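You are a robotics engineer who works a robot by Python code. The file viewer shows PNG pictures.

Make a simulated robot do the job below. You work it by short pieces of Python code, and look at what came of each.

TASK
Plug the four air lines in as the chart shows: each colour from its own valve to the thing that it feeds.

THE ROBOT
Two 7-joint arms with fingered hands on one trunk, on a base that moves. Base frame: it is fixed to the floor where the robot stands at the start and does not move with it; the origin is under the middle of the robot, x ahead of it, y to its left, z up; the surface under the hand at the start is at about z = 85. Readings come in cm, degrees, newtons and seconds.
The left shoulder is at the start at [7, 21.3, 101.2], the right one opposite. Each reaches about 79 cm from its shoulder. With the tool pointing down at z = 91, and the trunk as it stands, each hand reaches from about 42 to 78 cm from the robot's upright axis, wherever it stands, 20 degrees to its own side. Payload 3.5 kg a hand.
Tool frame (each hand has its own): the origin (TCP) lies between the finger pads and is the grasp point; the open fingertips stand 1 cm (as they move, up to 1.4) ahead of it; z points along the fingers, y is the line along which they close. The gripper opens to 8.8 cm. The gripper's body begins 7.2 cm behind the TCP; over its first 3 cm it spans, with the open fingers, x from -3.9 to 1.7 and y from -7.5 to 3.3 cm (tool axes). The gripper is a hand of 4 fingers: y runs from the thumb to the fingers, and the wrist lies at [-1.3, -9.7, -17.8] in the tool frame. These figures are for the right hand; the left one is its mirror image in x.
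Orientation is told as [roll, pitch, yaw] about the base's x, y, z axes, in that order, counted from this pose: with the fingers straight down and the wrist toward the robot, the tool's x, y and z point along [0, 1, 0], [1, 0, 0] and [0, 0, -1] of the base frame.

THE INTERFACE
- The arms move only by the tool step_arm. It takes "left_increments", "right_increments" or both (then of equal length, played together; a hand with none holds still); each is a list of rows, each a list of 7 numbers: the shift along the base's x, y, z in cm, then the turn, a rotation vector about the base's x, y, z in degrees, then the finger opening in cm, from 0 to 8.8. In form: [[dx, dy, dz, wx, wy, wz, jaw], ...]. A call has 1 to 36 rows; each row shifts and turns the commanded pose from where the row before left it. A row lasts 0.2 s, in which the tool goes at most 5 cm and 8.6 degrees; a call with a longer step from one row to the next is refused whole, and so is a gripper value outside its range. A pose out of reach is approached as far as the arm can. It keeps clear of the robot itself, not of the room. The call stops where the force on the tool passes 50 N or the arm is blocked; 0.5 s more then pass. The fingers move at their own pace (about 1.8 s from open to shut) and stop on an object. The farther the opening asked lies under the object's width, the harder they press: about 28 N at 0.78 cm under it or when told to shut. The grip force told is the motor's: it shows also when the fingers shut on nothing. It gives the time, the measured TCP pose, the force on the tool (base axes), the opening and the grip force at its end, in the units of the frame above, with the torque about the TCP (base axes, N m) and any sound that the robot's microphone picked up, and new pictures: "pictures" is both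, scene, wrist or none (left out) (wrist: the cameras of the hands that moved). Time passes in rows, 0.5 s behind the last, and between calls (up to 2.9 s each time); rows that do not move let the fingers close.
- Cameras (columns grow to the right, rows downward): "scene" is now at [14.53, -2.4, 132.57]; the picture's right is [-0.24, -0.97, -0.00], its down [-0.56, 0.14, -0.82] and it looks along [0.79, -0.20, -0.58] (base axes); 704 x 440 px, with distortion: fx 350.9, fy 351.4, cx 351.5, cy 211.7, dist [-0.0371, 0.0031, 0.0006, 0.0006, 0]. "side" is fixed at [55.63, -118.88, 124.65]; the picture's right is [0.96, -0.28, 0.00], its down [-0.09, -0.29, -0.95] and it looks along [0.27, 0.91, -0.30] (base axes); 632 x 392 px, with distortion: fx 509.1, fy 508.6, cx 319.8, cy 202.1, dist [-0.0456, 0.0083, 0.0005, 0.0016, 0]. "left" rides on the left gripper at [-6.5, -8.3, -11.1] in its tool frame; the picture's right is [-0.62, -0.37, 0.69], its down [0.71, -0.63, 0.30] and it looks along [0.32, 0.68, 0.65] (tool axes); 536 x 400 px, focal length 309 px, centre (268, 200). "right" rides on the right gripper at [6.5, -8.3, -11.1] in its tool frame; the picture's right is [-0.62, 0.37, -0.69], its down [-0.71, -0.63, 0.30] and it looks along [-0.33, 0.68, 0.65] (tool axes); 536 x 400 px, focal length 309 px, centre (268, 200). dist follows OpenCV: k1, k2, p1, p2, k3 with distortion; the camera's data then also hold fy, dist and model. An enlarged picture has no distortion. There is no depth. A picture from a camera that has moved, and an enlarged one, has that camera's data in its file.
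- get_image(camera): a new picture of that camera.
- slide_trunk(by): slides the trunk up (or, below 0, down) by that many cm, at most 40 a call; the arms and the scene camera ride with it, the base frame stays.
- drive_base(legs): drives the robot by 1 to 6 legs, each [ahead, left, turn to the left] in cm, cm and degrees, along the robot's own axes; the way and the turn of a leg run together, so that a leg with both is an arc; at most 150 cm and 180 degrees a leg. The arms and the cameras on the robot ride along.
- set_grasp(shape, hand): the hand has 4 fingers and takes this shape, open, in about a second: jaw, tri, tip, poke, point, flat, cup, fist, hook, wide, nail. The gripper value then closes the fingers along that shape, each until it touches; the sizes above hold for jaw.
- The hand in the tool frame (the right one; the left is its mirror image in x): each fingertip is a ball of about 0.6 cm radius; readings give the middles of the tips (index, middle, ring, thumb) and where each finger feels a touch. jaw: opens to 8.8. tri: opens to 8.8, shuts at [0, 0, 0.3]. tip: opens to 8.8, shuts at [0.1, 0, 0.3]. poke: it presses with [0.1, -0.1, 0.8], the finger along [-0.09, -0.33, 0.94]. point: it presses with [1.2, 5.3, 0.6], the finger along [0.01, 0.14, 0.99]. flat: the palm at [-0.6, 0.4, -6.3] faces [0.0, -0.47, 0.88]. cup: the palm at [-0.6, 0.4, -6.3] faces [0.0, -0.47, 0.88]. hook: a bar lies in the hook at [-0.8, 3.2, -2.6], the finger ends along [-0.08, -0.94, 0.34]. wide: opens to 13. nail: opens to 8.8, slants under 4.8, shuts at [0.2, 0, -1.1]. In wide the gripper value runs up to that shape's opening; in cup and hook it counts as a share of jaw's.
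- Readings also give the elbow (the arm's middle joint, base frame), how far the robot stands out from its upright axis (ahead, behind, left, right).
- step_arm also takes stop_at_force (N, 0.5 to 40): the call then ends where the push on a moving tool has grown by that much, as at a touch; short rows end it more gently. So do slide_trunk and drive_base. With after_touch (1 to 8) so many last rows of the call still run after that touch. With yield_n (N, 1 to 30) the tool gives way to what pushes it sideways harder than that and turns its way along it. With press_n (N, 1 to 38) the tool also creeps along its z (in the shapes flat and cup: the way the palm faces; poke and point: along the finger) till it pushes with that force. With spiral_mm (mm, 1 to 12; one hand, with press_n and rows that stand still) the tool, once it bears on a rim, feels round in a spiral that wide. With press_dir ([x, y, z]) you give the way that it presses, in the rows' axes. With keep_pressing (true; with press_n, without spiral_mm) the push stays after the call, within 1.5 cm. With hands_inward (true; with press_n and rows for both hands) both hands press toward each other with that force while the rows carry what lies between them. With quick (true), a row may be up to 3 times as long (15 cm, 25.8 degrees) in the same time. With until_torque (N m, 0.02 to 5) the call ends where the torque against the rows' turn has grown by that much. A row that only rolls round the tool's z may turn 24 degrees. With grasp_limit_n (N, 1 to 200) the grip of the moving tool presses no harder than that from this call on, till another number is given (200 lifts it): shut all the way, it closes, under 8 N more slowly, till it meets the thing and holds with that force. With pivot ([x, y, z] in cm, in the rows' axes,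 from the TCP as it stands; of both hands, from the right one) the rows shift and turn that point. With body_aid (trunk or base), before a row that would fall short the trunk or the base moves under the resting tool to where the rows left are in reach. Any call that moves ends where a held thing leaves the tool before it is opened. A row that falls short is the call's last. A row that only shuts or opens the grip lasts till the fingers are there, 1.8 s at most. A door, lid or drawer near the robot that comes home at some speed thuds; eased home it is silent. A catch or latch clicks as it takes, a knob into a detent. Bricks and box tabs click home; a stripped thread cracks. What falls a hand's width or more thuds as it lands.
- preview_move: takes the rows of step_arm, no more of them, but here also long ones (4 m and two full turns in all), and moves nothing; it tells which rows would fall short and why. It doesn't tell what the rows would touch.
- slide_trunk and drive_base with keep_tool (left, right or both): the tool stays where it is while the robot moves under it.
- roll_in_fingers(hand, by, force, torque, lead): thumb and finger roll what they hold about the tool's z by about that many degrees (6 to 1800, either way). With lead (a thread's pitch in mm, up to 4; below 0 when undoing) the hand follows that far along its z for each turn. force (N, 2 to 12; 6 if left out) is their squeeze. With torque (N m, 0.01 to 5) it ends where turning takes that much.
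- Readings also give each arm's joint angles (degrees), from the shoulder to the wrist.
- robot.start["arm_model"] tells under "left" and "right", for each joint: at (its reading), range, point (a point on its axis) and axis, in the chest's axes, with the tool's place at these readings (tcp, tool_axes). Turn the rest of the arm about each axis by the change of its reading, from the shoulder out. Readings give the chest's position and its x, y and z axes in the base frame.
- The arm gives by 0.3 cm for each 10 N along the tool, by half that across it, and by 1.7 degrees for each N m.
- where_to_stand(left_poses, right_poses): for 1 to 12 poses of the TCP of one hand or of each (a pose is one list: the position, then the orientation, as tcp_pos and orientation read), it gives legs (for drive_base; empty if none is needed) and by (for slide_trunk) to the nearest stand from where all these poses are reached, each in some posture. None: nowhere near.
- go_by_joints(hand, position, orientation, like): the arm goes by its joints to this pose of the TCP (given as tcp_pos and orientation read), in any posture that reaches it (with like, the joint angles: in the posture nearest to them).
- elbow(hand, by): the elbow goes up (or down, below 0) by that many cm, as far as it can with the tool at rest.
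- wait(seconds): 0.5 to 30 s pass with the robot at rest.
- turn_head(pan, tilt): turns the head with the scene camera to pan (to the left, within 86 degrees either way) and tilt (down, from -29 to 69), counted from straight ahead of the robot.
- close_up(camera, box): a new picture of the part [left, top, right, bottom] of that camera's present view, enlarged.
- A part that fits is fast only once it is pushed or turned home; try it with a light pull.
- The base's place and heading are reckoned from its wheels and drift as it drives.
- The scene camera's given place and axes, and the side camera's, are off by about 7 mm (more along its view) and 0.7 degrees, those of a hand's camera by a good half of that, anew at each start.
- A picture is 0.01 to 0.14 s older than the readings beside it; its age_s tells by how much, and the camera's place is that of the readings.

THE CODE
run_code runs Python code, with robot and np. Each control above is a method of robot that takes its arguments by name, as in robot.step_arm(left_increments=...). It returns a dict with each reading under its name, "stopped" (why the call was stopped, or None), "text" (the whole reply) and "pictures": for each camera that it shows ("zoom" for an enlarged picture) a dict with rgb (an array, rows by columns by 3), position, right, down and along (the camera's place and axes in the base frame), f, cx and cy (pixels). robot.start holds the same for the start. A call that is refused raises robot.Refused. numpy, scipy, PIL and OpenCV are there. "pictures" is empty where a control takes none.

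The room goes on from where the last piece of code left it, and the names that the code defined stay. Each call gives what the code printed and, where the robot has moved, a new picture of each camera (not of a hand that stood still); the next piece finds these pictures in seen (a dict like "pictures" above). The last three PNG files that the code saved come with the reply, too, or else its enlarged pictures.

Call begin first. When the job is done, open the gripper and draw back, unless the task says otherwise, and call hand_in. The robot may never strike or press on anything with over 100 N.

Request:
begin()

```text
The code runs in /workdir/runs/start0.
time: 0.0
left_tcp_pos: [55.83, 7.74, 116.11]
left_orientation: [0.0, 0.1, 0.0]
left_force: [-0.2, 0.3, -0.6]
left_moment: [0.0, 0.01, 0.04]
left_width: 8.75
left_grip_force: 0.0
left_shape: jaw
left_fingertips: [[-0.46, 4.84, 0.24], [0.95, 4.99, 0.31], [2.26, 5.04, 0.01], [0.05, -5.03, 0.03]]
left_joint angles: [162.4, -6.5, 21.9, 65.3, 27.3, -58.0, -5.6]
left_elbow: [18.28, 16.7, 127.99]
right_tcp_pos: [47.34, -26.46, 119.84]
right_orientation: [0.1, 0.2, 0.0]
right_force: [-0.7, -0.4, 1.0]
right_moment: [0.0, 0.0, 0.0]
right_width: 8.74
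right_grip_force: 0.0
right_shape: jaw
right_fingertips: [[0.57, 4.91, 0.26], [-0.92, 5.02, 0.28], [-2.31, 4.94, -0.02], [0.03, -5.03, 0.16]]
right_joint angles: [169.9, 21.8, 37.7, 69.1, 75.0, -47.9, -54.9]
right_elbow: [14.32, -30.64, 128.34]
trunk travel left (down, up): [-57.5, 26.5]
robot x, y, heading: [0.16, 0.08, 0.1]
stands out: [62.1, 26.5, 27.1, 38.3]
chest position: [0.25, -0.06, 101.13]
chest axes: [[1.0, 0.0, -0.0026], [0.0, 1.0, 0.0008], [0.0026, -0.0008, 1.0]]
head pan, tilt: [-14.0, 35.0]
at 0 s; pictures: scene, right, left, side
```

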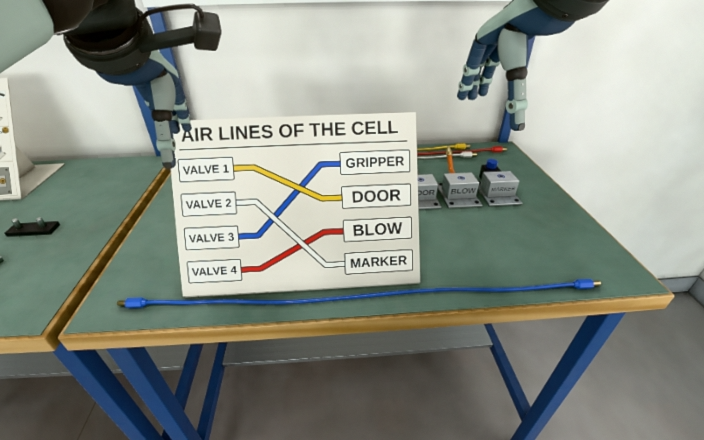

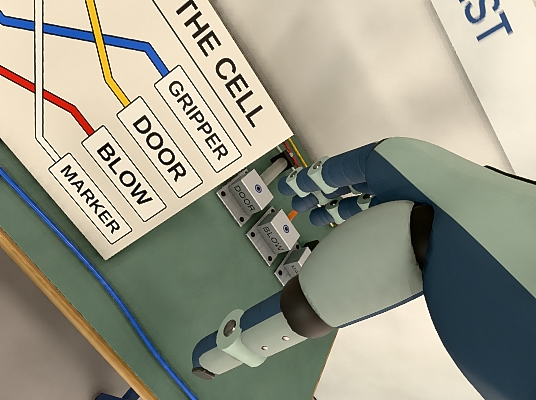

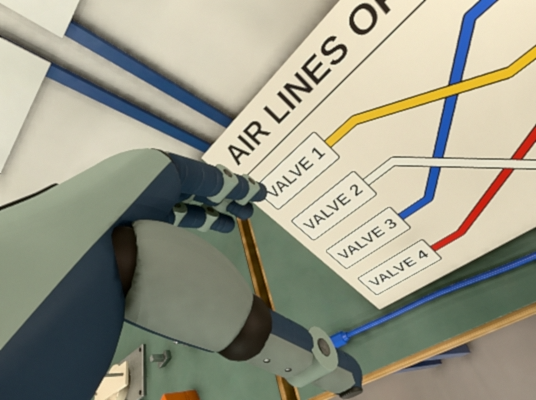

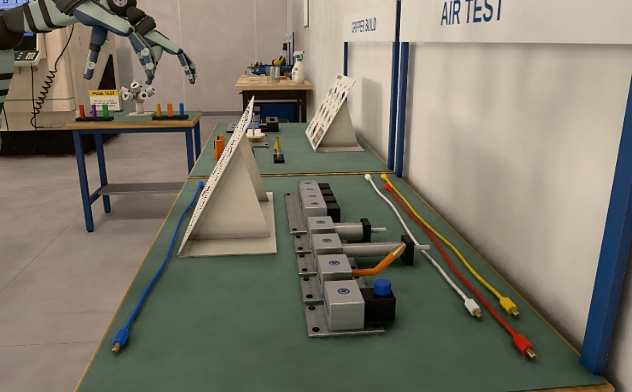

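```python
import os, json
from PIL import Image
print(os.getcwd())
print(robot.start.keys())
print(robot.start['arm_model'])
for k,v in robot.start['pictures'].items():
    print(k, {a:b for a,b in v.items() if a!='rgb'})
r1=robot.close_up(camera='side', box=[250,150,560,380])
r2=robot.close_up(camera='scene', box=[390,120,550,220])
r3=robot.close_up(camera='scene', box=[150,100,450,310])
print(r1.keys())
print({a:b for a,b in r1['pictures']['zoom'].items() if a!='rgb'}, r1['pictures']['zoom']['rgb'].shape)
```

```text
/workdir/runs/start0
dict_keys(['stopped', 'text', 'time', 'left_tcp_pos', 'left_orientation', 'left_force', 'left_moment', 'left_width', 'left_grip_force', 'left_shape', 'left_fingertips', 'left_joint angles', 'left_elbow', 'right_tcp_pos', 'right_orientation', 'right_force', 'right_moment', 'right_width', 'right_grip_force', 'right_shape', 'right_fingertips', 'right_joint angles', 'right_elbow', 'trunk travel left (down, up)', 'robot x, y, heading', 'stands out', 'chest position', 'chest axes', 'head pan, tilt', 'pictures', 'arm_model'])
{'left': {'at': [162.36, -6.53, 21.87, 65.27, 27.34, -58.02, -5.6], 'range': [[-66.0, 170.0], [-23.0, 147.0], [-147.0, 147.0], [2.0, 144.0], [-84.0, 84.0], [-115.0, 115.0], [-172.0, 172.0]], 'point': [[6.74, 14.62, 0.02], [6.74, 21.37, 0.02], [9.38, 20.37, 8.41], [18.08, 16.97, 27.06], [38.13, 8.62, 32.3], [45.31, 9.22, 32.94], [48.64, 9.21, 28.56]], 'axis': [[0.0, -1.0, 0.0008], [-0.9538, 0.0002, 0.3006], [-0.2986, 0.1129, -0.9477], [0.387, 0.922, -0.0121], [-0.0937, 0.0524, 0.9942], [0.0775, -0.9952, 0.0597], [-0.6051, 0.0007, 0.7962]], 'slides': [False, False, False, False, False, False, False], 'tcp': [55.07, 7.94, 15.2], 'tool_axes': [[0.0001, 1.0, -0.0007], [1.0, -0.0001, 0.0041], [0.0041, -0.0007, -1.0]]}, 'right':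 {'at': [169.92, 21.81, 37.68, 69.13, 75.03, -47.86, -54.93], 'range': [[-66.0, 170.0], [-23.0, 147.0], [-147.0, 147.0], [2.0, 144.0], [-84.0, 84.0], [-115.0, 115.0], [-172.0, 172.0]], 'point': [[6.74, -14.46, 0.04], [6.74, -21.21, 0.05], [8.16, -24.49, 8.15], [13.84, -30.51, 27.3], [31.64, -23.27, 38.7], [37.03, -27.66, 36.7], [40.36, -27.66, 32.32]], 'axis': [[0.0, -1.0, 0.0008], [0.985, -0.0001, -0.1725], [0.1602, -0.3707, 0.9148], [-0.5514, 0.7351, 0.3945], [0.142, 0.5486, -0.8239], [-0.6518, -0.5746, -0.495], [0.6052, -0.0006, -0.7961]], 'slides': [False, False, False, False, False, False, False], 'tcp': [46.79, -26.41, 18.96], 'tool_axes': [[0.0003, 1.0, -0.0005], [1.0, -0.0003, 0.0042], [0.0042, -0.0005, -1.0]]}}
scene {'position': array([ 14.53,  -2.4 , 132.57]), 'right': array([-2.417e-01, -9.703e-01, -2.000e-04]), 'down': array([-0.5589,  0.1394, -0.8174]), 'along': array([ 0.7932, -0.1975, -0.576 ]), 'f': 350.9, 'cx': 351.5, 'cy': 211.7, 'fy': 351.4, 'dist': array([-0.0371,  0.0031,  0.0006,  0.0006,  0.    ]), 'model': 'radial', 'age_s': 0.111}
right {'position': array([ 39.07, -20.03, 131.17]), 'right': array([ 0.3679, -0.6207,  0.6923]), 'down': array([-0.632 , -0.7131, -0.3035]), 'along': array([ 0.6821, -0.3259, -0.6547]), 'f': 309.1, 'cx': 268.0, 'cy': 200.0, 'age_s': 0.093}
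left {'position': array([ 47.4 ,   1.2 , 127.09]), 'right': array([-0.3697, -0.6185, -0.6933]), 'down': array([-0.6306,  0.7152, -0.3017]), 'along': array([ 0.6824,  0.3257, -0.6544]), 'f': 309.1, 'cx': 268.0, 'cy': 200.0, 'age_s': 0.101}
side {'position': array([  55.63, -118.88,  124.65]), 'right': array([ 0.9593, -0.2823,  0.    ]), 'down': array([-0.0856, -0.2908, -0.953 ]), 'along': array([ 0.269 ,  0.9142, -0.3031]), 'f': 509.1, 'cx': 319.8, 'cy': 202.1, 'fy': 508.6, 'dist': array([-0.0456,  0.0083,  0.0005,  0.0016,  0.    ]), 'model': 'radial', 'age_s': 0.094}
dict_keys(['stopped', 'text', '1.67 times; it has an f, cx and cy of its own', 'pictures'])
{'position': array([  55.63, -118.88,  124.65]), 'right': array([ 0.9593, -0.2823,  0.    ]), 'down': array([-0.0856, -0.2908, -0.953 ]), 'along': array([ 0.269 ,  0.9142, -0.3031]), 'f': 850.6, 'cx': 171.6, 'cy': 87.9, 'age_s': 0.094} (389, 632, 3)
at 0 s; pictures: 002_zoom.png, 003_zoom.png, 004_zoom.png
```

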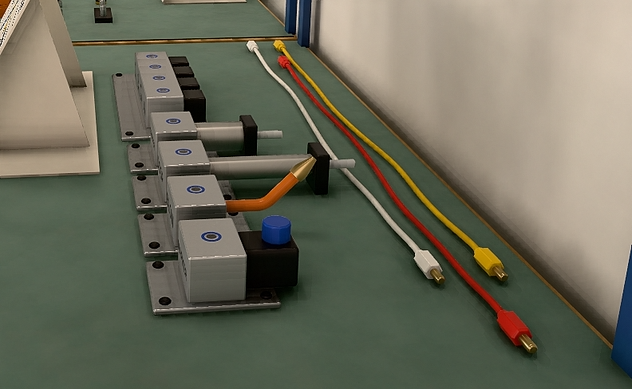

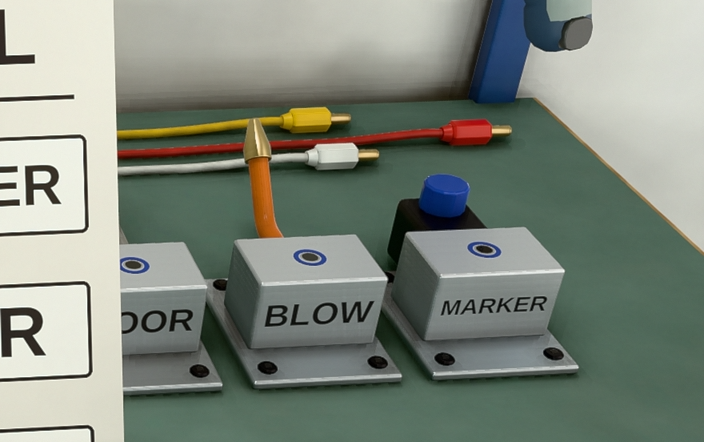

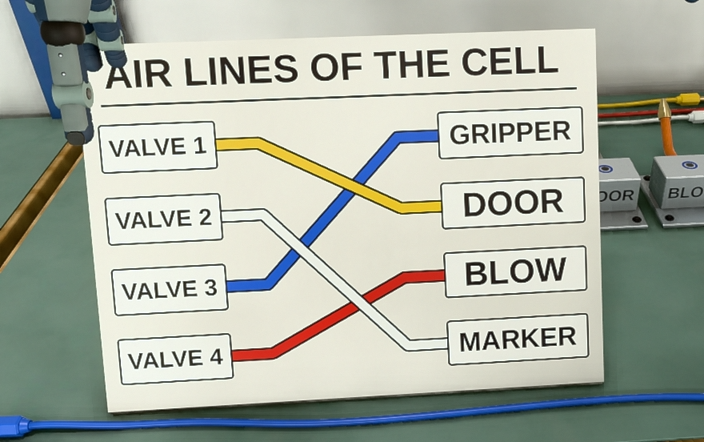

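```python
import cv2
from scipy.spatial.transform import Rotation as Rot
np.set_printoptions(precision=2, suppress=True, linewidth=160)
def ray(p,u,v):
    f=p['f']; fy=p.get('fy',f)
    if 'dist' in p and p['dist'] is not None:
        K=np.array([[f,0,p['cx']],[0,fy,p['cy']],[0,0,1.]])
        x,y=cv2.undistortPoints(np.array([[[u,v]]],float),K,np.array(p['dist'],float))[0,0]
    else:
        x=(u-p['cx'])/f; y=(v-p['cy'])/fy
    d=np.array(p['along'])+x*np.array(p['right'])+y*np.array(p['down'])
    return np.array(p['position'],float), d/np.linalg.norm(d)
def onz(p,u,v,z):
    o,d=ray(p,u,v); return o+d*(z-o[2])/d[2]
def proj(p,X):
    X=np.array(X,float)-p['position']
    c=np.array([X@p['right'],X@p['down'],X@p['along']])
    f=p['f']; fy=p.get('fy',f)
    if 'dist' in p and p['dist'] is not None:
        K=np.array([[f,0,p['cx']],[0,fy,p['cy']],[0,0,1.]])
        return cv2.projectPoints(c[None],np.zeros(3),np.zeros(3),K,np.array(p['dist'],float))[0][0,0]
    return np.array([p['cx']+f*c[0]/c[2],p['cy']+fy*c[1]/c[2]])
def tri(*obs):
    A=np.zeros((3,3));b=np.zeros(3);R=[]
    for p,u,v in obs:
        o,d=ray(p,u,v);M=np.eye(3)-np.outer(d,d);A+=M;b+=M@o;R.append((o,M))
    X=np.linalg.solve(A,b)
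    return X,[round(float(np.linalg.norm(M@(X-o))),2) for o,M in R]
S0=robot.start['pictures']
zs=r1['pictures']['zoom']; zc=r2['pictures']['zoom']
print('marker port',tri((zs,211,236),(zc,484,250)))
print('blow port',tri((zs,196,189),(zc,310,257)))
print('door port',tri((zs,183,152),(zc,133,265)))
print('red tip',tri((zs,533,349),(zc,511,130)))
print('yellow tip',tri((zs,504,277),(zc,351,118)))
print('white tip',tri((zs,440,281),(zc,379,154)))
print('blue tip',tri((S0['side'],116,349),(S0['scene'],601,283)))
print('chart TR',tri((S0['side'],245,113),(S0['scene'],415,112)))
print('chart BR',tri((S0['side'],177,255),(S0['scene'],420,283)))
print('chart TL',tri((S0['side'],253,96),(S0['scene'],170,121)))
for n,(u,v) in dict(a=(673,295),b=(60,338),c=(168,168),d=(512,142),blueL=(118,303),chartBL=(183,297)).items(): print(n,onz(S0['scene'],u,v,85))
for n,(u,v) in dict(g=(173,121),v4=(162,91),v3=(159,78),v2=(156,66),v1=(152,56)).items(): print(n,onz(zs,u,v,90))
for n,(u,v) in dict(w=(251,45),y=(279,45),r=(283,61)).items(): print(n,onz(zs,u,v,85.7))
```

```text
marker port (array([ 77.92, -55.96,  90.25]), [0.36, 0.36])
blow port (array([ 79.71, -46.16,  90.19]), [0.33, 0.33])
door port (array([ 81.41, -36.28,  90.09]), [0.34, 0.34])
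red tip (array([ 98.43, -72.74,  86.2 ]), [0.56, 0.56])
yellow tip (array([103.17, -62.9 ,  86.14]), [0.52, 0.52])
white tip (array([ 97.41, -61.8 ,  86.1 ]), [0.56, 0.56])
blue tip (array([ 45.94, -56.62,  86.23]), [0.13, 0.13])
chart TR (array([ 68.62, -27.  , 112.22]), [0.06, 0.06])
chart BR (array([ 54.62, -25.17,  85.49]), [0.01, 0.01])
chart TL (array([ 76.7 ,  13.63, 111.27]), [0.19, 0.19])
a [ 40.8  -68.66  85.  ]
b [57.5  34.75 85.  ]
c [114.27  27.62  85.  ]
d [106.08 -80.04  85.  ]
blueL [63.13 27.51 85.  ]
chartBL [61.92 16.47 85.  ]
g [ 82.85 -26.96  90.  ]
v4 [ 84.77 -15.31  90.  ]
v3 [85.98 -9.5  90.  ]
v2 [87.18 -3.59 90.  ]
v1 [88.04  1.86 90.  ]
w [111.05  18.96  85.7 ]
y [115.87  17.54  85.7 ]
r [112.33   7.61  85.7 ]
at 0 s; pictures: none, as the robot has not moved
```

```python
def save(p,name):
    Image.fromarray(p['rgb']).save(name)
r=robot.slide_trunk(by=25)
print(r['text'])
r=robot.turn_head(pan=0,tilt=69); pA=r['pictures']['scene']; save(pA,'a.png')
r=robot.turn_head(pan=-14,tilt=40); pB=r['pictures']['scene']
print(r['text'])
```

```text
time: 3.5
left_tcp_pos: [55.69, 7.73, 141.11]
left_orientation: [0.1, 0.1, 0.0]
left_force: [0.0, 1.2, 0.3]
left_moment: [0.0, 0.0, 0.05]
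left_width: 8.75
left_grip_force: 0.1
left_shape: jaw
left_fingertips: [[-0.46, 4.84, 0.24], [0.95, 4.99, 0.31], [2.26, 5.04, 0.01], [0.05, -5.03, 0.03]]
left_joint angles: [162.5, -6.7, 21.4, 65.3, 26.5, -58.2, -5.0]
left_elbow: [18.41, 16.67, 152.88]
right_tcp_pos: [47.43, -26.69, 144.82]
right_orientation: [0.1, 0.2, 0.0]
right_force: [-0.9, 0.0, 0.3]
right_moment: [0.0, -0.03, 0.0]
right_width: 8.74
right_grip_force: 0.0
right_shape: jaw
right_fingertips: [[0.57, 4.91, 0.26], [-0.92, 5.02, 0.28], [-2.31, 4.94, -0.02], [0.03, -5.03, 0.16]]
right_joint angles: [169.9, 21.8, 37.6, 68.9, 75.2, -48.0, -55.1]
right_elbow: [14.37, -30.5, 153.3]
trunk travel left (down, up): [-82.5, 1.5]
robot x, y, heading: [0.16, 0.08, 0.1]
stands out: [62.1, 26.5, 27.1, 38.3]
chest position: [0.3, -0.1, 126.11]
chest axes: [[1.0, 0.0, -0.0026], [0.0, 1.0, 0.0009], [0.0026, -0.0009, 1.0]]
head pan, tilt: [-14.0, 35.0]
time: 6.3
left_tcp_pos: [55.65, 7.76, 141.15]
left_orientation: [0.1, 0.1, 0.0]
left_force: [-0.4, -0.5, 0.2]
left_moment: [-0.02, 0.01, -0.01]
left_width: 8.75
left_grip_force: 0.0
left_shape: jaw
left_fingertips: [[-0.46, 4.84, 0.24], [0.95, 4.99, 0.31], [2.26, 5.04, 0.01], [0.05, -5.03, 0.03]]
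left_joint angles: [162.5, -6.7, 21.4, 65.3, 26.5, -58.3, -5.0]
left_elbow: [18.41, 16.67, 152.88]
right_tcp_pos: [47.42, -26.65, 144.85]
right_orientation: [0.1, 0.2, 0.0]
right_force: [0.6, -0.3, 0.0]
right_moment: [0.01, -0.01, 0.04]
right_width: 8.74
right_grip_force: 0.1
right_shape: jaw
right_fingertips: [[0.57, 4.91, 0.26], [-0.92, 5.02, 0.28], [-2.31, 4.94, -0.02], [0.03, -5.03, 0.16]]
right_joint angles: [169.9, 21.7, 37.6, 68.9, 75.2, -48.1, -55.1]
right_elbow: [14.07, -30.26, 153.25]
trunk travel left (down, up): [-82.5, 1.5]
robot x, y, heading: [0.16, 0.08, 0.1]
stands out: [62.1, 26.5, 27.1, 38.2]
chest position: [0.29, -0.08, 126.12]
chest axes: [[1.0, 0.0, -0.0025], [0.0, 1.0, 0.0008], [0.0025, -0.0008, 1.0]]
head pan, tilt: [-14.0, 40.1]
at 6 s; pictures: scene, right, left, side, a.png
```

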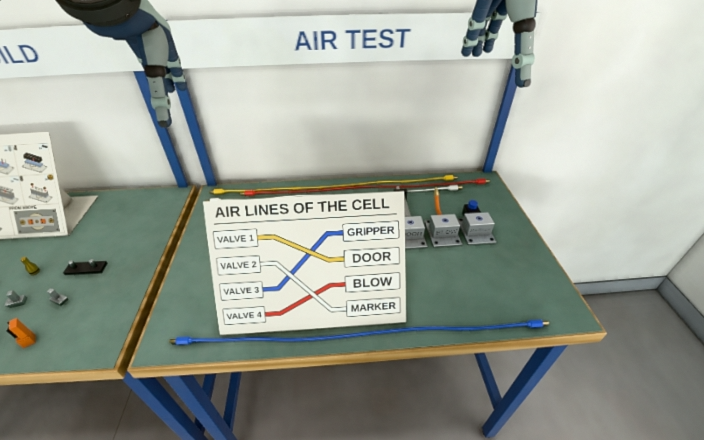

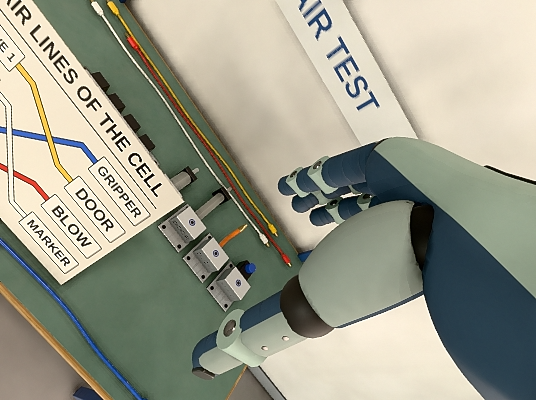

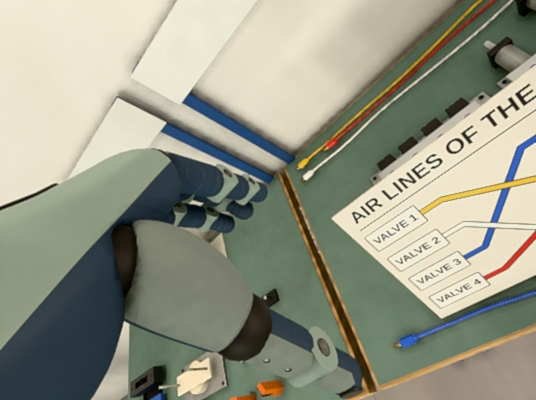

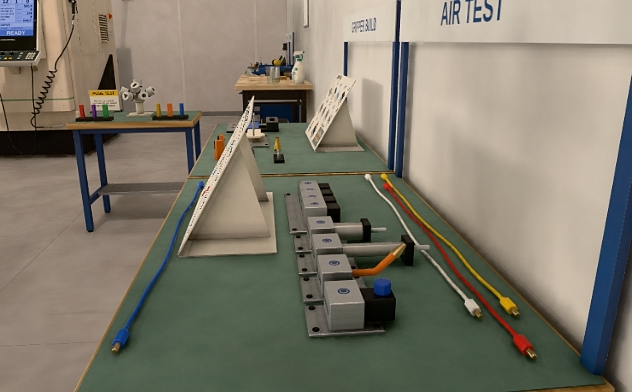

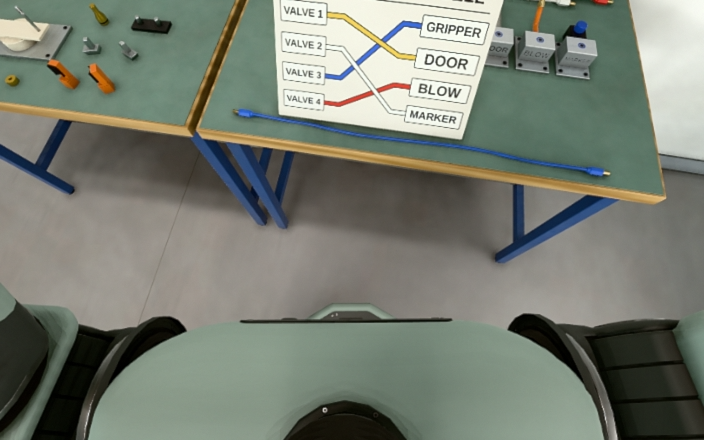

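```python
a,e=tri((S0['scene'],673,295),(pA,667,196),(pB,607,333));print('FR corner',a,e)
b,e=tri((S0['scene'],60,337),(pA,197,129),(pB,128,369));print('FL corner',b,e)
print(np.degrees(np.arctan2(b[0]-a[0],b[1]-a[1])))
print('leg R foot',onz(pA,497,262,0),onz(pB,484,436,0))
print('leg L foot',onz(pA,286,229,0))
for z in (15,20,25,30): print(z,onz(S0['scene'],221,367,z),onz(S0['scene'],492,345,z))
print('base front',[onz(pA,350,303,z) for z in (10,30,60,90,100)])
print('chest front',[onz(pA,350,320,z) for z in (120,130,135,140)])
print(pA['position'])
print('BR corner',tri((S0['scene'],512,142),(pB,495,172)))
print('yellowL',tri((pB,210,192),(zs,277,43)),tri((pB,210,192),(seen['left'],298,169)))
```

```text
FR corner [ 41.09 -69.1   84.69] [0.11, 0.32, 0.23]
FL corner [59.49 36.37 83.03] [0.01, 0.21, 0.22]
9.896566833718165
leg R foot [ 46.54 -64.8    0.  ] [ 47.13 -64.83   0.  ]
leg L foot [62.14 30.03  0.  ]
15 [93.74 26.37 15.  ] [ 78.17 -73.33  15.  ]
20 [90.37 25.14 20.  ] [ 75.47 -70.31  20.  ]
25 [87.   23.92 25.  ] [ 72.76 -67.3   25.  ]
30 [83.63 22.7  30.  ] [ 70.05 -64.28  30.  ]
base front [array([27.86,  0.57, 10.  ]), array([25.54,  0.48, 30.  ]), array([22.06,  0.33, 60.  ]), array([18.59,  0.18, 90.  ]), array([ 17.43,   0.13, 100.  ])]
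chest front [array([ 13.61,   0.03, 120.  ]), array([ 12.91,  -0.02, 130.  ]), array([ 12.56,  -0.04, 135.  ]), array([ 12.2 ,  -0.07, 140.  ])]
[ 11.3   -0.13 152.85]
BR corner (array([104.17, -78.33,  86.02]), [0.07, 0.07])
yellowL (array([117.31,  21.38,  85.24]), [0.27, 0.27]) (array([111.42,  19.36,  89.59]), [0.62, 0.62])
at 6 s; pictures: none, as the robot has not moved
```

```python
TH=np.radians(-9.9)
RT=Rot.from_euler('z',TH).as_matrix()   # table -> base
def B(p): return RT@np.array(p,float)
def T(p): return RT.T@np.array(p,float)
ST={}
def upd(r):
    for k,v in r.items():
        if k not in('pictures','text'): ST[k]=v
    return r
def brief(r,h=None):
    upd(r)
    print('stopped:',r['stopped'],' t',r.get('time'))
    for s in ([h] if h else ['left','right']):
        if s+'_tcp_pos' in r:
            print(s,'T',T(r[s+'_tcp_pos']),'ori',np.array(r[s+'_orientation']),'F',T(r[s+'_force']),'M',T(r[s+'_moment']),'w',r[s+'_width'],'g',r[s+'_grip_force'],'q',np.array(r[s+'_joint angles']),'elb',T(r[s+'_elbow']))
    x=r['robot x, y, heading']; print('base',T([x[0],x[1],0])[:2],x[2],'chest z',r['chest position'][2])
    known=('time','left_','right_','trunk travel','robot x','stands out','chest ','head pan')
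    for l in r['text'].split('\n'):
        if not l.startswith(known) or any(k in l for k in('touch','mean','sound')): print('  >',l)
r=robot.drive_base(legs=[[0,0,-10],[20,0,0]],stop_at_force=10); brief(r)
r=robot.turn_head(pan=0,tilt=45); brief(r)
```

```text
stopped: None  t 12.5
left T [ 75.95   7.77 141.04] ori [ 0.1  0.2 -9.6] F [-0.35  0.24 -0.2 ] M [-0.02  0.03  0.  ] w 8.75 g 0.1 q [162.6  -6.7  21.4  65.3  26.6 -58.3  -5. ] elb [ 38.59  16.66 153.21]
right T [ 67.8  -26.6  144.72] ori [ 0.1  0.1 -9.7] F [-0.68  1.    0.7 ] M [0.   0.03 0.02] w 8.74 g 0.0 q [170.   21.7  37.6  68.9  75.2 -48.1 -55.1] elb [ 34.45 -30.46 153.43]
base [20.09  0.14] -9.7 chest z 126.09
stopped: None  t 13.6
left T [ 75.88   7.76 140.96] ori [ 0.1  0.1 -9.6] F [ 0.03  0.41 -0.4 ] M [0.04 0.03 0.  ] w 8.75 g 0.0 q [162.5  -6.7  21.4  65.3  26.5 -58.3  -5.1] elb [ 38.59  16.66 153.21]
right T [ 67.63 -26.52 144.75] ori [ 0.1  0.1 -9.7] F [-0.36 -0.27  0.  ] M [ 0.01 -0.01  0.  ] w 8.74 g 0.0 q [169.9  21.7  37.6  68.9  75.2 -48.1 -55.2] elb [ 34.45 -30.46 153.43]
base [20.06  0.14] -9.7 chest z 126.12
at 14 s; pictures: scene, right, left, side
```

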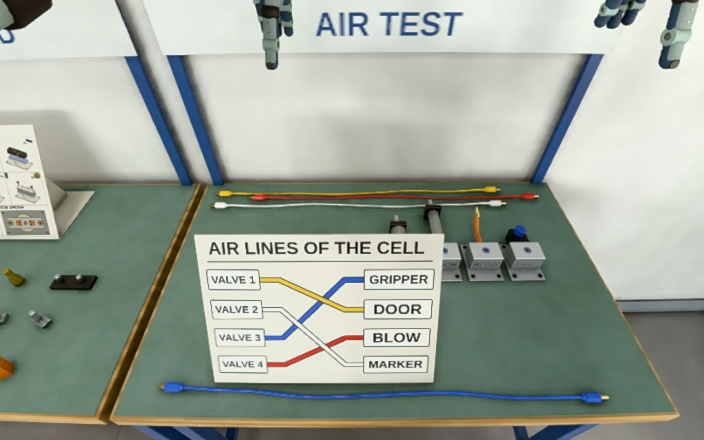

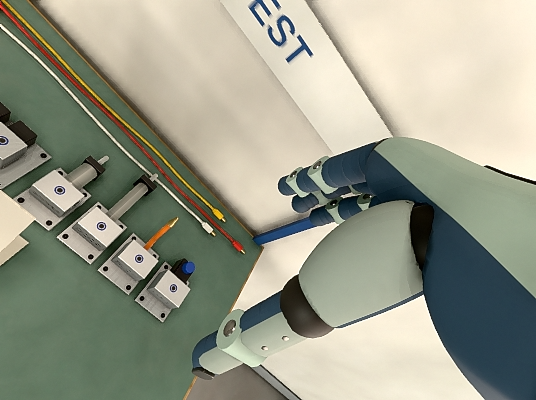

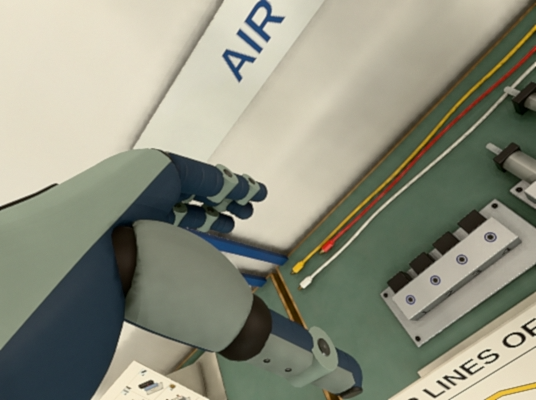

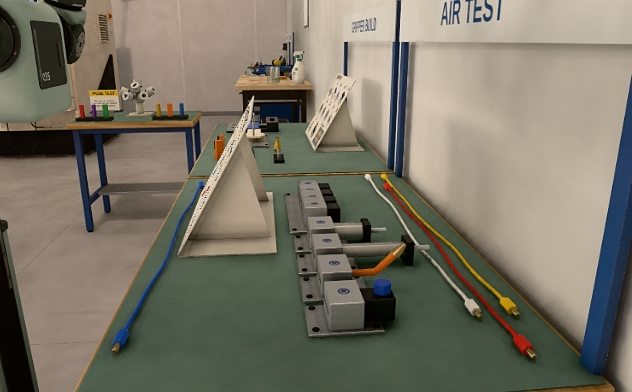

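```python
P1=dict(seen)
def zoom(cam,box,name=None):
    p=robot.close_up(camera=cam,box=[int(round(b)) for b in box])['pictures']['zoom']
    if name: save(p,name)
    return p
zl=zoom('left',[375,195,536,350])
zr=zoom('right',[0,150,200,320])
zs2=zoom('side',[455,290,545,365])
```

```text
at 14 s; pictures: 012_zoom.png, 013_zoom.png, 014_zoom.png
```

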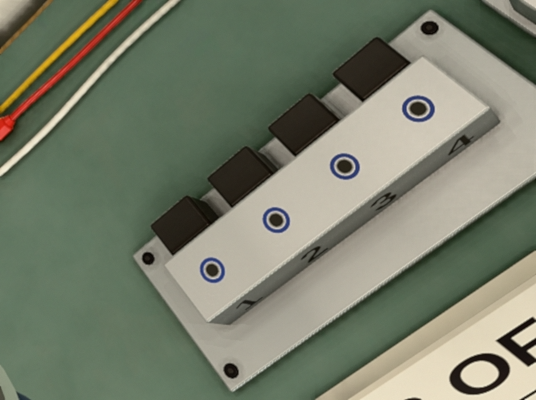

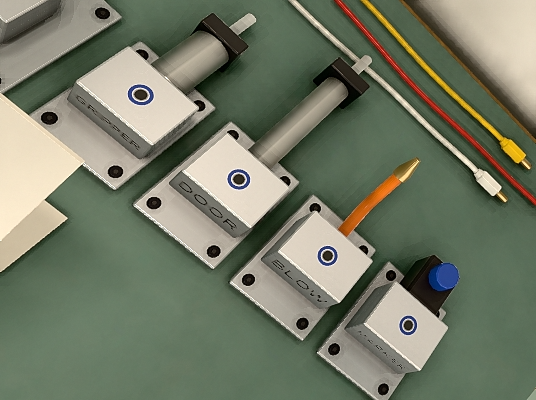

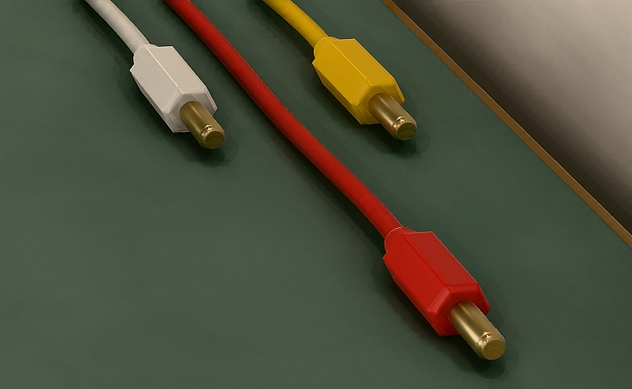

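```python
def onT(p,u,v,ax,val):
    o,d=ray(p,u,v);o=T(o);d=T(d);return o+d*(val-o[ax])/d[ax]
def triT(*o):
    X,e=tri(*o);return T(X),e
sd=P1['side'];sc=P1['scene']
print('column',[onT(sd,8,222,1,v) for v in(-10,-5,0,5,10)],[onT(sd,40,390,1,v) for v in(-5,0,5)])
print('chest',[onT(sd,72,108,1,v) for v in(-10,0,10)])
print('chart back',onT(sd,277,252,2,85.3),onT(sd,272,192,2,85.3))
print('chart TR',triT((S0['side'],245,113),(S0['scene'],415,112),(sc,444,234)))
print('chart TL',triT((S0['side'],253,96),(S0['scene'],170,121),(sc,194,235)))
print('chart BR',triT((S0['side'],177,255),(S0['scene'],420,283),(sc,435,382)))
print('chart BL',triT((S0['scene'],183,297),(sc,215,383)))
for n,a,b in [('V1',(212,270),(152,56)),('V2',(276,219),(156,66)),('V3',(344,166),(159,78)),('V4',(418,108),(162,91))]:
    print(n,triT((zl,*a),(zs,*b)),onT(zl,*a,2,90))
for n,a,b in [('G',(141,94),(173,121)),('D',(239,179),(183,152)),('B',(327,256),(196,189)),('M',(408,325),(211,236))]:
    print(n,triT((zr,*a),(zs,*b)),onT(zr,*a,2,90))
print('back edge',onT(sc,208,185,2,85),onT(sc,548,183,2,85),onT(zs2,382,0,2,85),onT(zs2,631,243,2,85))
print('front edge',onT(sc,112,415,2,85),onT(sc,678,413,2,85))
for n,uv in dict(yL=(217,194),rL=(250,198),wL=(212,205),yR=(501,190),rR=(540,197),wR=(508,204),bL=(159,386),bR=(610,398)).items(): print(n,onT(sc,*uv,2,85.7))
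print('red',onT(zs2,492,347,2,85.75),onT(zs2,463,310,2,85.75),onT(zs2,408,243,2,85.75))
print('yel',onT(zs2,405,129,2,85.75),onT(zs2,379,103,2,85.75),onT(zs2,333,53,2,85.75))
print('sign',[onT(sc,400,53,0,u) for u in(110,113,116)], 'post',onT(sc,219,186,2,85),onT(sc,531,183,2,85))
print(zs2['f'])
```

```text
column [array([ 25.36, -10.  ,  91.58]), array([22.81, -5.  , 89.89]), array([20.25,  0.  , 88.19]), array([17.69,  5.  , 86.5 ]), array([15.14, 10.  , 84.8 ])] [array([22.26, -5.  , 48.92]), array([19.68,  0.  , 45.23]), array([17.09,  5.  , 41.54])]
chest [array([ 40.56, -10.  , 113.22]), array([ 37.01,   0.  , 112.04]), array([ 33.45,  10.  , 110.87])]
chart back [ 77.31 -15.61  85.3 ] [77.34 25.87 85.3 ]
chart TR (array([ 72.3 , -15.02, 112.26]), [0.05, 0.23, 0.21])
chart TL (array([ 73.13,  26.7 , 111.24]), [0.16, 0.26, 0.18])
chart BR (array([ 58.14, -15.69,  85.57]), [0.05, 0.3, 0.32])
chart BL (array([57.61, 26.37, 85.63]), [0.14, 0.14])
V1 (array([85.96, 17.22, 89.8 ]), [0.49, 0.49]) [85.39 17.14 90.  ]
V2 (array([85.99, 11.3 , 89.9 ]), [0.51, 0.51]) [85.42 11.27 90.  ]
V3 (array([85.91,  5.51, 89.85]), [0.45, 0.45]) [85.4  5.5 90. ]
V4 (array([85.81, -0.38, 89.86]), [0.36, 0.36]) [85.39 -0.37 90.  ]
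G (array([ 86.13, -12.84,  90.16]), [0.07, 0.07]) [ 86.12 -12.82  90.  ]
D (array([ 86.07, -22.91,  90.24]), [0.05, 0.05]) [ 86.12 -22.92  90.  ]
B (array([ 86.02, -32.94,  90.39]), [0.1, 0.1]) [ 86.07 -33.01  90.  ]
M (array([ 85.96, -42.96,  90.57]), [0.03, 0.03]) [ 86.16 -43.15  90.  ]
back edge [116.13  44.76  85.  ] [117.45 -61.33  85.  ] [116.01 -35.47  85.  ] [116.03 -49.82  85.  ]
front edge [51.77 44.17 85.  ] [ 52.1 -60.8  85. ]
yL [111.22  40.37  85.7 ]
rL [109.49  30.07  85.7 ]
wL [106.51  40.54  85.7 ]
yR [113.27 -44.95  85.7 ]
rR [110.23 -55.77  85.7 ]
wR [107.19 -45.18  85.7 ]
bL [56.85 36.89 85.7 ]
bR [ 54.8  -48.61  85.7 ]
red [109.12 -54.94  85.75] [109.2  -53.34  85.75] [109.29 -50.23  85.75]
yel [112.09 -44.55  85.75] [112.05 -43.04  85.75] [112.08 -39.98  85.75]
sign [array([110.  , -10.1 , 127.23]), array([113. , -10.5, 126.1]), array([116.  , -10.89, 124.96])] post [115.65  41.17  85.  ] [117.41 -55.89  85.  ]
2587.8
at 14 s; pictures: none, as the robot has not moved
```

```python
AM=robot.start['arm_model']
from scipy.optimize import least_squares
def rotax(a,t):
    a=a/np.linalg.norm(a);K=np.array([[0,-a[2],a[1]],[a[2],0,-a[0]],[-a[1],a[0],0]])
    return np.eye(3)+np.sin(t)*K+(1-np.cos(t))*K@K
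MOD={}
for h in('left','right'):
    m=AM[h];MOD[h]=dict(at=np.array(m['at']),P=np.array(m['point']),A=np.array(m['axis']),tcp=np.array(m['tcp']),R=np.array(m['tool_axes']).T,lim=np.array(m['range']))
def fk_c(h,q):
    m=MOD[h];R=np.eye(3);t=np.zeros(3);pts=[];axs=[]
    for i in range(7):
        p=R@m['P'][i]+t;a=R@m['A'][i];pts.append(p);axs.append(a)
        Ri=rotax(a,np.radians(q[i]-m['at'][i]));R=Ri@R;t=Ri@(t-p)+p
    return R@m['tcp']+t,R@m['R'],np.array(pts),np.array(axs)
R0=np.array([[0,1,0],[1,0,0],[0,0,-1.]]).T
def ori2R(o): return Rot.from_euler('xyz',o,degrees=True).as_matrix()@R0
def R2ori(R): return Rot.from_matrix(R@R0.T).as_euler('xyz',degrees=True)
def curR(h): return RT.T@ori2R(ST[h+'_orientation'])   # table frame
def curP(h): return T(ST[h+'_tcp_pos'])
def curq(h): return np.array(ST[h+'_joint angles'])
def chest():
    return T(ST['chest position']), RT.T@np.array(ST['chest axes']).T
def fk(h,q,C):
    p,R,pts,axs=fk_c(h,q);c,Rc=C
    return Rc@p+c,Rc@R,pts@Rc.T+c,axs@Rc.T
def mkC(u,v,z,yaw=0): return np.array([u,v,z],float),Rot.from_euler('z',yaw,degrees=True).as_matrix()
for h in('left','right'):
    p,R,pts,_=fk(h,curq(h),chest());print(p,curP(h),pts[3],T(ST[h+'_elbow']))
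    print((pts-p)@R)
    print(np.linalg.norm(np.diff(pts,axis=0),axis=1))
```

```text
[ 75.47   8.   141.23] [ 75.88   7.76 140.96] [ 38.45  16.83 153.16] [ 38.59  16.66 153.21]
[[  6.62 -48.34  15.09]
 [ 13.37 -48.35  15.09]
 [ 12.35 -45.71   6.71]
 [  8.93 -36.99 -11.93]
 [  0.72 -16.87 -17.13]
 [  1.27  -9.69 -17.78]
 [  1.26  -6.38 -13.39]]
[ 6.75  8.85 20.86 22.34  7.23  5.5 ]
[ 67.3  -26.39 144.98] [ 67.63 -26.52 144.75] [ 34.45 -30.55 153.37] [ 34.45 -30.46 153.43]
[[ 11.98 -40.04  18.86]
 [  5.23 -40.05  18.85]
 [  1.96 -38.6   10.75]
 [ -4.03 -32.87  -8.4 ]
 [  3.16 -15.05 -19.79]
 [ -1.26  -9.69 -17.78]
 [ -1.26  -6.37 -13.39]]
[ 6.75  8.85 20.86 22.34  7.23  5.5 ]
at 14 s; pictures: none, as the robot has not moved
```

```python
def rows(h,rr): return {h+'_increments':[[float(x) for x in r] for r in rr]}
def grip(h,w,n=1,**k):
    r=robot.step_arm(**rows(h,[[0,0,0,0,0,0,w]]*n),**k);upd(r);return r
r=robot.turn_head(pan=-25,tilt=12)
ims=[]
for sh in('tri','nail','tip'):
    r=robot.set_grasp(shape=sh,hand='right');print(sh,r['right_width'],r['right_fingertips'])
    for w in(3.5,1.5):
        r=grip('right',w,2);print('  ',r['right_width'],r['right_fingertips'])
    a=robot.get_image(camera='scene')['pictures']['scene'];b=robot.get_image(camera='right')['pictures']['right']
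    im=np.zeros((440,704+536,3),np.uint8);im[:,:704]=a['rgb'];im[:400,704:]=b['rgb'];Image.fromarray(im).save(sh+'.png')
```

```text
tri 8.65 [[0.68, 4.93, 0.25], [-0.71, 4.98, 0.32], [-2.09, -0.61, -4.2], [0.03, -5.03, 0.16]]
   3.47 [[0.65, 2.34, 0.4], [-0.66, 2.32, 0.27], [-2.03, -0.5, -4.54], [-0.04, -2.45, 0.19]]
   1.54 [[0.67, 1.17, 0.33], [-0.78, 1.26, 0.28], [-2.04, -0.54, -4.69], [0.0, -1.22, 0.21]]
nail 7.98 [[0.13, 4.71, 0.3], [-0.73, -0.36, -3.55], [-2.1, -0.63, -4.66], [0.02, -4.9, 0.24]]
   3.52 [[0.09, 2.34, -1.02], [-0.66, -0.35, -3.88], [-2.1, -0.63, -4.66], [0.07, -2.42, -1.19]]
   1.52 [[0.16, 1.17, -1.13], [-0.77, -0.28, -4.03], [-2.13, -0.61, -4.59], [0.27, -1.4, -1.17]]
tip 8.1 [[0.06, 5.0, 0.21], [-0.72, -0.31, -3.82], [-2.14, -0.63, -4.61], [0.06, -4.8, 0.18]]
   3.56 [[-0.04, 2.31, 0.3], [-0.72, -0.31, -3.82], [-2.11, -0.61, -4.73], [-0.01, -2.35, 0.16]]
   1.38 [[0.08, 1.33, 0.38], [-0.64, -0.33, -3.92], [-2.03, -0.58, -4.61], [0.04, -1.3, 0.23]]
at 29 s; pictures: scene, right, side, tri.png, nail.png, tip.png
```

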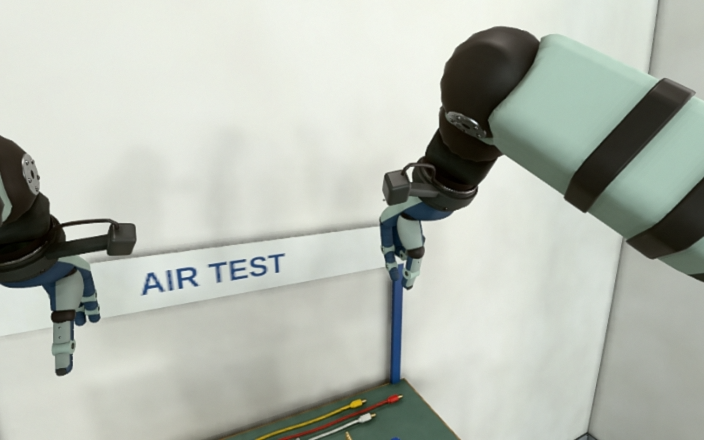

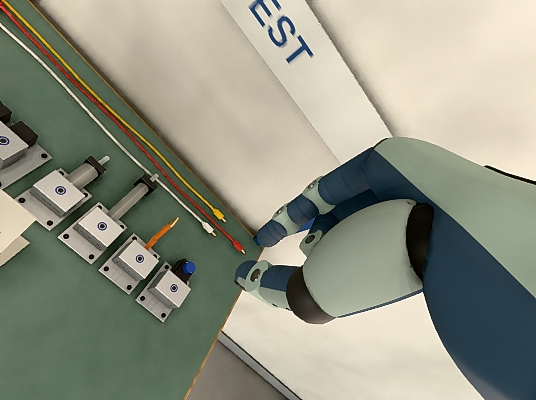

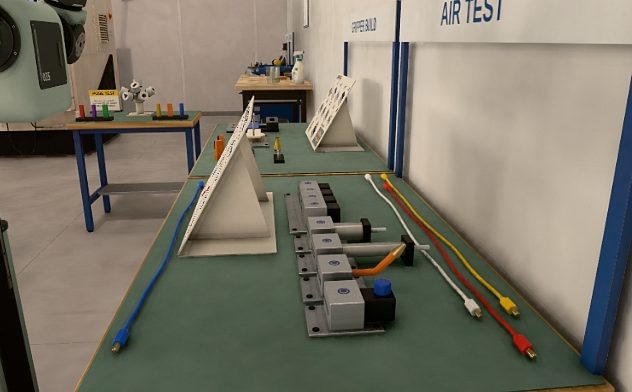

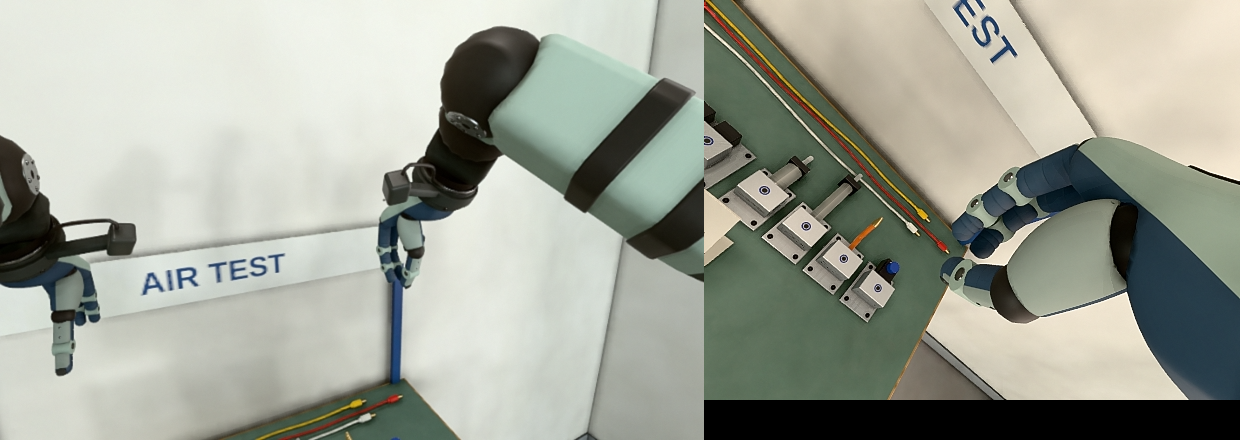

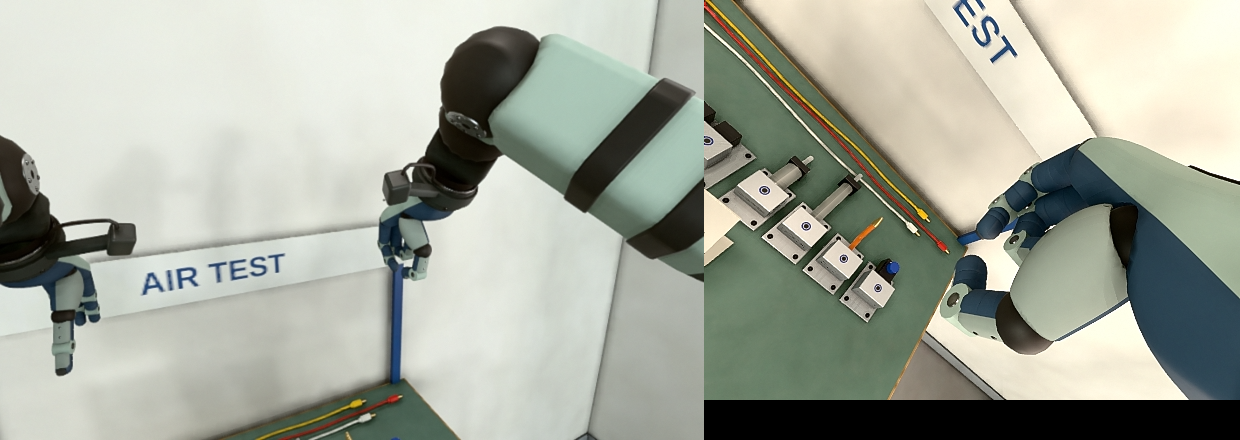

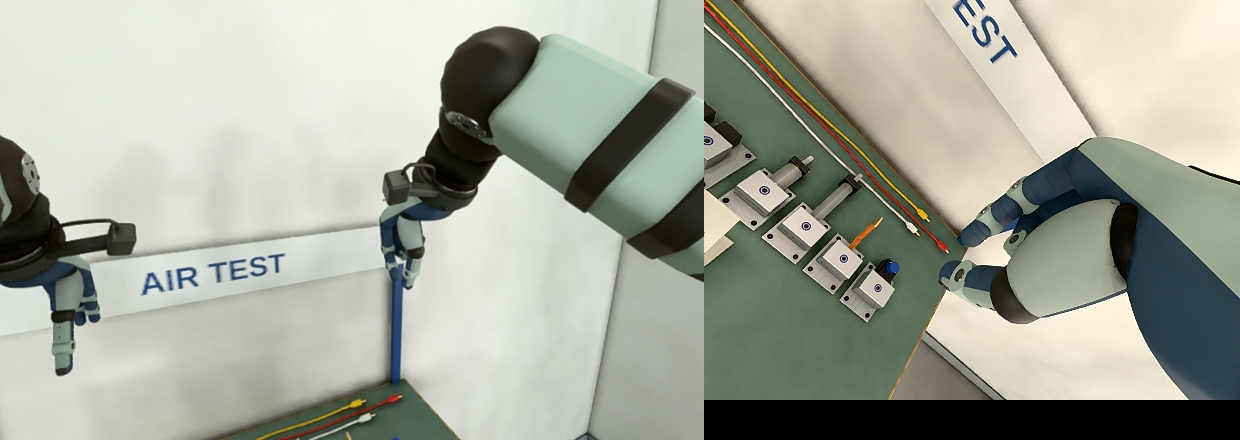

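```python
def RX(a): return rotax(np.array([1.,0,0]),np.radians(a))
def RY(a): return rotax(np.array([0,1.,0]),np.radians(a))
def RZ(a): return rotax(np.array([0,0,1.]),np.radians(a))
SG={'left':1,'right':-1}
def Rins(h,al,psi): return RZ(psi)@RX(-SG[h]*al)@R0
def Rpick(h,al,psi=0,pit=0): return RZ(psi)@RY(pit)@RX(SG[h]*(90-al))@R0
def segd(P,a,b):
    ab=b-a;t=np.clip(((P-a)@ab)/(ab@ab),0,1);return np.linalg.norm(P-a-t[:,None]*ab,axis=1)
CH=np.array([[57.6,85],[72.5,112.2],[73.5,112.2],[77.5,85]])
def d_chart(X):
    P=X[:,[0,2]];d=np.min([segd(P,CH[i],CH[(i+1)%4]) for i in range(4)],axis=0)
    ins=np.ones(len(P),bool)
    for i in range(4):
        e=CH[(i+1)%4]-CH[i];ins&=(e[0]*(P[:,1]-CH[i][1])-e[1]*(P[:,0]-CH[i][0]))<=0
    d=np.where(ins,-d,d);dv=np.maximum(-15.8-X[:,1],X[:,1]-26.8)
    return np.where((d<0)&(dv<0),np.maximum(d,dv),np.hypot(np.maximum(d,0),np.maximum(dv,0)))
def d_box(X,lo,hi):
    lo=np.array(lo);hi=np.array(hi);q=np.maximum(lo-X,X-hi)
    return np.linalg.norm(np.maximum(q,0),axis=1)+np.minimum(q.max(1),0)
def spheres(h,p,R,pts):
    s=SG[h];L=[]
    for t in np.linspace(0,1,5): L.append([*(pts[1]+(pts[3]-pts[1])*t),6.5])
    for t in np.linspace(0,1,7)[1:]: L.append([*(pts[3]+(pts[4]-pts[3])*t),5.8])
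    L.append([*pts[5],4.5]);L.append([*((pts[4]+pts[5])/2),4.5]);L.append([*pts[6],4.2])
    for c in [(1.2,-4.5,-11,4.6),(-7.0,-9.0,-11.9,2.4),(-4,-7,-11.5,1.5),(1,-1,-8,3.0),(1,1.5,-6,2.5),(0.3,-3.5,-5,2.0),(0,3,-3,1.0),(1.5,0.5,-4,1.6)]:
        L.append([*(p+R@np.array([c[0]*s,c[1],c[2]])),c[3]])
    return np.array(L)
def clear(h,q,C,det=False):
    p,R,pts,_=fk(h,q,C);S=spheres(h,p,R,pts);X=S[:,:3];r=S[:,3]
    D=dict(chart=d_chart(X)-r,table=d_box(X,[52,-61,80],[117,150,85])-r,wall=116-X[:,0]-r,
      blocks=d_box(X,[83,-46.5,85],[93,20.5,90.3])-r,sign=d_box(X,[113,-62,124],[117,100,145])-r,
      post=np.minimum(d_box(X,[114,40,85],[118,50,145]),d_box(X,[114,-61,85],[118,-55,145]))-r)
    if det: return {k:(round(float(v.min()),1),int(v.argmin())) for k,v in D.items()}
    return D
def ik(h,p,R,C,q0,it=60,mg=3):
    lim=MOD[h]['lim'];lo=lim[:,0]+mg;hi=lim[:,1]-mg;q=np.clip(np.array(q0,float),lo,hi)
    for k in range(it):
        pp,RR,pts,ax=fk(h,q,C);e=np.r_[p-pp,15*Rot.from_matrix(R@RR.T).as_rotvec()]
        if np.linalg.norm(e)<0.03: return q,0
        J=np.vstack([np.cross(ax,pp-pts).T,15*ax.T]);act=np.ones(7,bool)
        for _ in range(3):
            Ja=J*act;dq=Ja.T@np.linalg.solve(Ja@Ja.T+1.0*np.eye(6),e)
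            bad=((q<=lo+1e-6)&(dq<0))|((q>=hi-1e-6)&(dq>0))
            if not bad.any():break
            act&=~bad
        dq=np.degrees(dq);dq*=min(1,20/max(np.abs(dq).max(),1e-9));q=np.clip(q+dq,lo,hi)
    return q,np.linalg.norm(e)
rng=np.random.default_rng(0)
def sols(h,p,R,C,n=12):
    lim=MOD[h]['lim'];out=[]
    for i in range(n):
        q0=rng.uniform([40,-10,-90,20,-60,-90,-100],[170,110,120,110,60,30,100])
        q,e=ik(h,np.array(p,float),R,C,q0,it=35)
        if e==0:
            d=clear(h,q,C,True);out.append((d['chart'][0],q,d))
    return sorted(out,key=lambda x:-x[0])
import time;t=time.time()
for z in(112,126):
  for psi in(-60,-30,0,30):
    for v in(17.2,-0.4):
        s=sols('left',[86,v,92.3],Rins('left',50,psi),mkC(38,0,z))
        print(z,psi,v,len(s),(s[0][1].round(0),s[0][2]) if s else '')
print(time.time()-t)
```

```text
112 -60 17.2 10 (array([106.,  40.,  38.,  72., -10., -72., -44.]), {'chart': (5.1, 6), 'table': (7.1, 21), 'wall': (17.9, 11), 'blocks': (1.8, 21), 'sign': (24.2, 11), 'post': (17.1, 11)})
112 -60 -0.4 12 (array([105.,  17.,  33.,  73., -32., -52., -19.]), {'chart': (-2.0, 5), 'table': (7.1, 21), 'wall': (17.9, 11), 'blocks': (1.8, 21), 'sign': (24.2, 11), 'post': (25.4, 10)})
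112 -30 17.2 10 (array([124.,  33.,  -2.,  94., -50., -31., -15.]), {'chart': (3.5, 15), 'table': (7.1, 21), 'wall': (23.6, 18), 'blocks': (1.8, 21), 'sign': (30.8, 11), 'post': (25.2, 11)})
112 -30 -0.4 9 (array([121.,  -7., -12.,  96., -69.,   3.,   5.]), {'chart': (-0.5, 7), 'table': (7.1, 21), 'wall': (23.6, 18), 'blocks': (1.8, 21), 'sign': (28.3, 10), 'post': (29.0, 10)})
112 0 17.2 10 (array([129.,  16., -24., 117., -65.,  10.,  -7.]), {'chart': (0.1, 15), 'table': (7.1, 21), 'wall': (26.0, 20), 'blocks': (1.9, 21), 'sign': (35.8, 18), 'post': (29.3, 18)})
112 0 -0.4 12 (array([131., -20., -11., 119., -58.,  37.,  21.]), {'chart': (-4.6, 9), 'table': (7.1, 21), 'wall': (26.0, 20), 'blocks': (1.8, 21), 'sign': (34.2, 10), 'post': (37.8, 10)})
112 30 17.2 11 (array([130.,  57.,  22., 136.,  -0.,  44.,  -4.]), {'chart': (-6.4, 11), 'table': (7.1, 21), 'wall': (27.6, 20), 'blocks': (1.9, 21), 'sign': (37.8, 18), 'post': (31.7, 18)})
112 30 -0.4 11 (array([ 90.,  22.,  85., 125.,  81.,  62.,  58.]), {'chart': (-7.2, 11), 'table': (7.1, 21), 'wall': (27.5, 20), 'blocks': (1.8, 21), 'sign': (35.2, 4), 'post': (35.6, 4)})
126 -60 17.2 10 (array([ 82.,  33.,  47.,  53.,  -3., -73., -61.]), {'chart': (3.8, 6), 'table': (7.1, 21), 'wall': (17.9, 11), 'blocks': (1.8, 21), 'sign': (24.2, 11), 'post': (17.1, 11)})
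126 -60 -0.4 11 (array([ 83.,  13.,  37.,  54., -29., -54., -31.]), {'chart': (0.1, 6), 'table': (7.1, 21), 'wall': (17.9, 11), 'blocks': (1.8, 21), 'sign': (24.2, 11), 'post': (26.2, 10)})
126 -30 17.2 10 (array([ 93.,  22., -11.,  69., -73., -14.,  -8.]), {'chart': (3.5, 15), 'table': (7.1, 21), 'wall': (23.6, 18), 'blocks': (1.8, 21), 'sign': (30.4, 9), 'post': (25.2, 11)})
126 -30 -0.4 11 (array([ 97.,   7.,   6.,  82., -52.,  -2., -10.]), {'chart': (0.9, 8), 'table': (7.1, 21), 'wall': (23.6, 18), 'blocks': (1.8, 21), 'sign': (28.7, 9), 'post': (29.6, 10)})
126 0 17.2 10 (array([ 74.,  65.,  63., 105.,  -7.,   0., -46.]), {'chart': (0.1, 15), 'table': (7.1, 21), 'wall': (26.0, 20), 'blocks': (1.9, 21), 'sign': (35.8, 18), 'post': (29.3, 18)})
126 0 -0.4 12 (array([102., -20., -16., 102., -59.,  48.,  16.]), {'chart': (-3.1, 11), 'table': (7.1, 21), 'wall': (26.0, 20), 'blocks': (1.8, 21), 'sign': (32.2, 8), 'post': (36.5, 10)})
126 30 17.2 8 (array([ 89.,  51.,  29., 118., -38.,  44., -33.]), {'chart': (-6.4, 11), 'table': (7.1, 21), 'wall': (27.6, 20), 'blocks': (1.9, 21), 'sign': (37.8, 18), 'post': (31.7, 18)})
126 30 -0.4 12 (array([ 98.,   3.,  35., 112.,  22.,  68.,  47.]), {'chart': (-7.2, 11), 'table': (7.1, 21), 'wall': (27.6, 20), 'blocks': (1.8, 21), 'sign': (32.2, 4), 'post': (37.3, 4)})
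2.2397732734680176
at 29 s; pictures: none, as the robot has not moved
```

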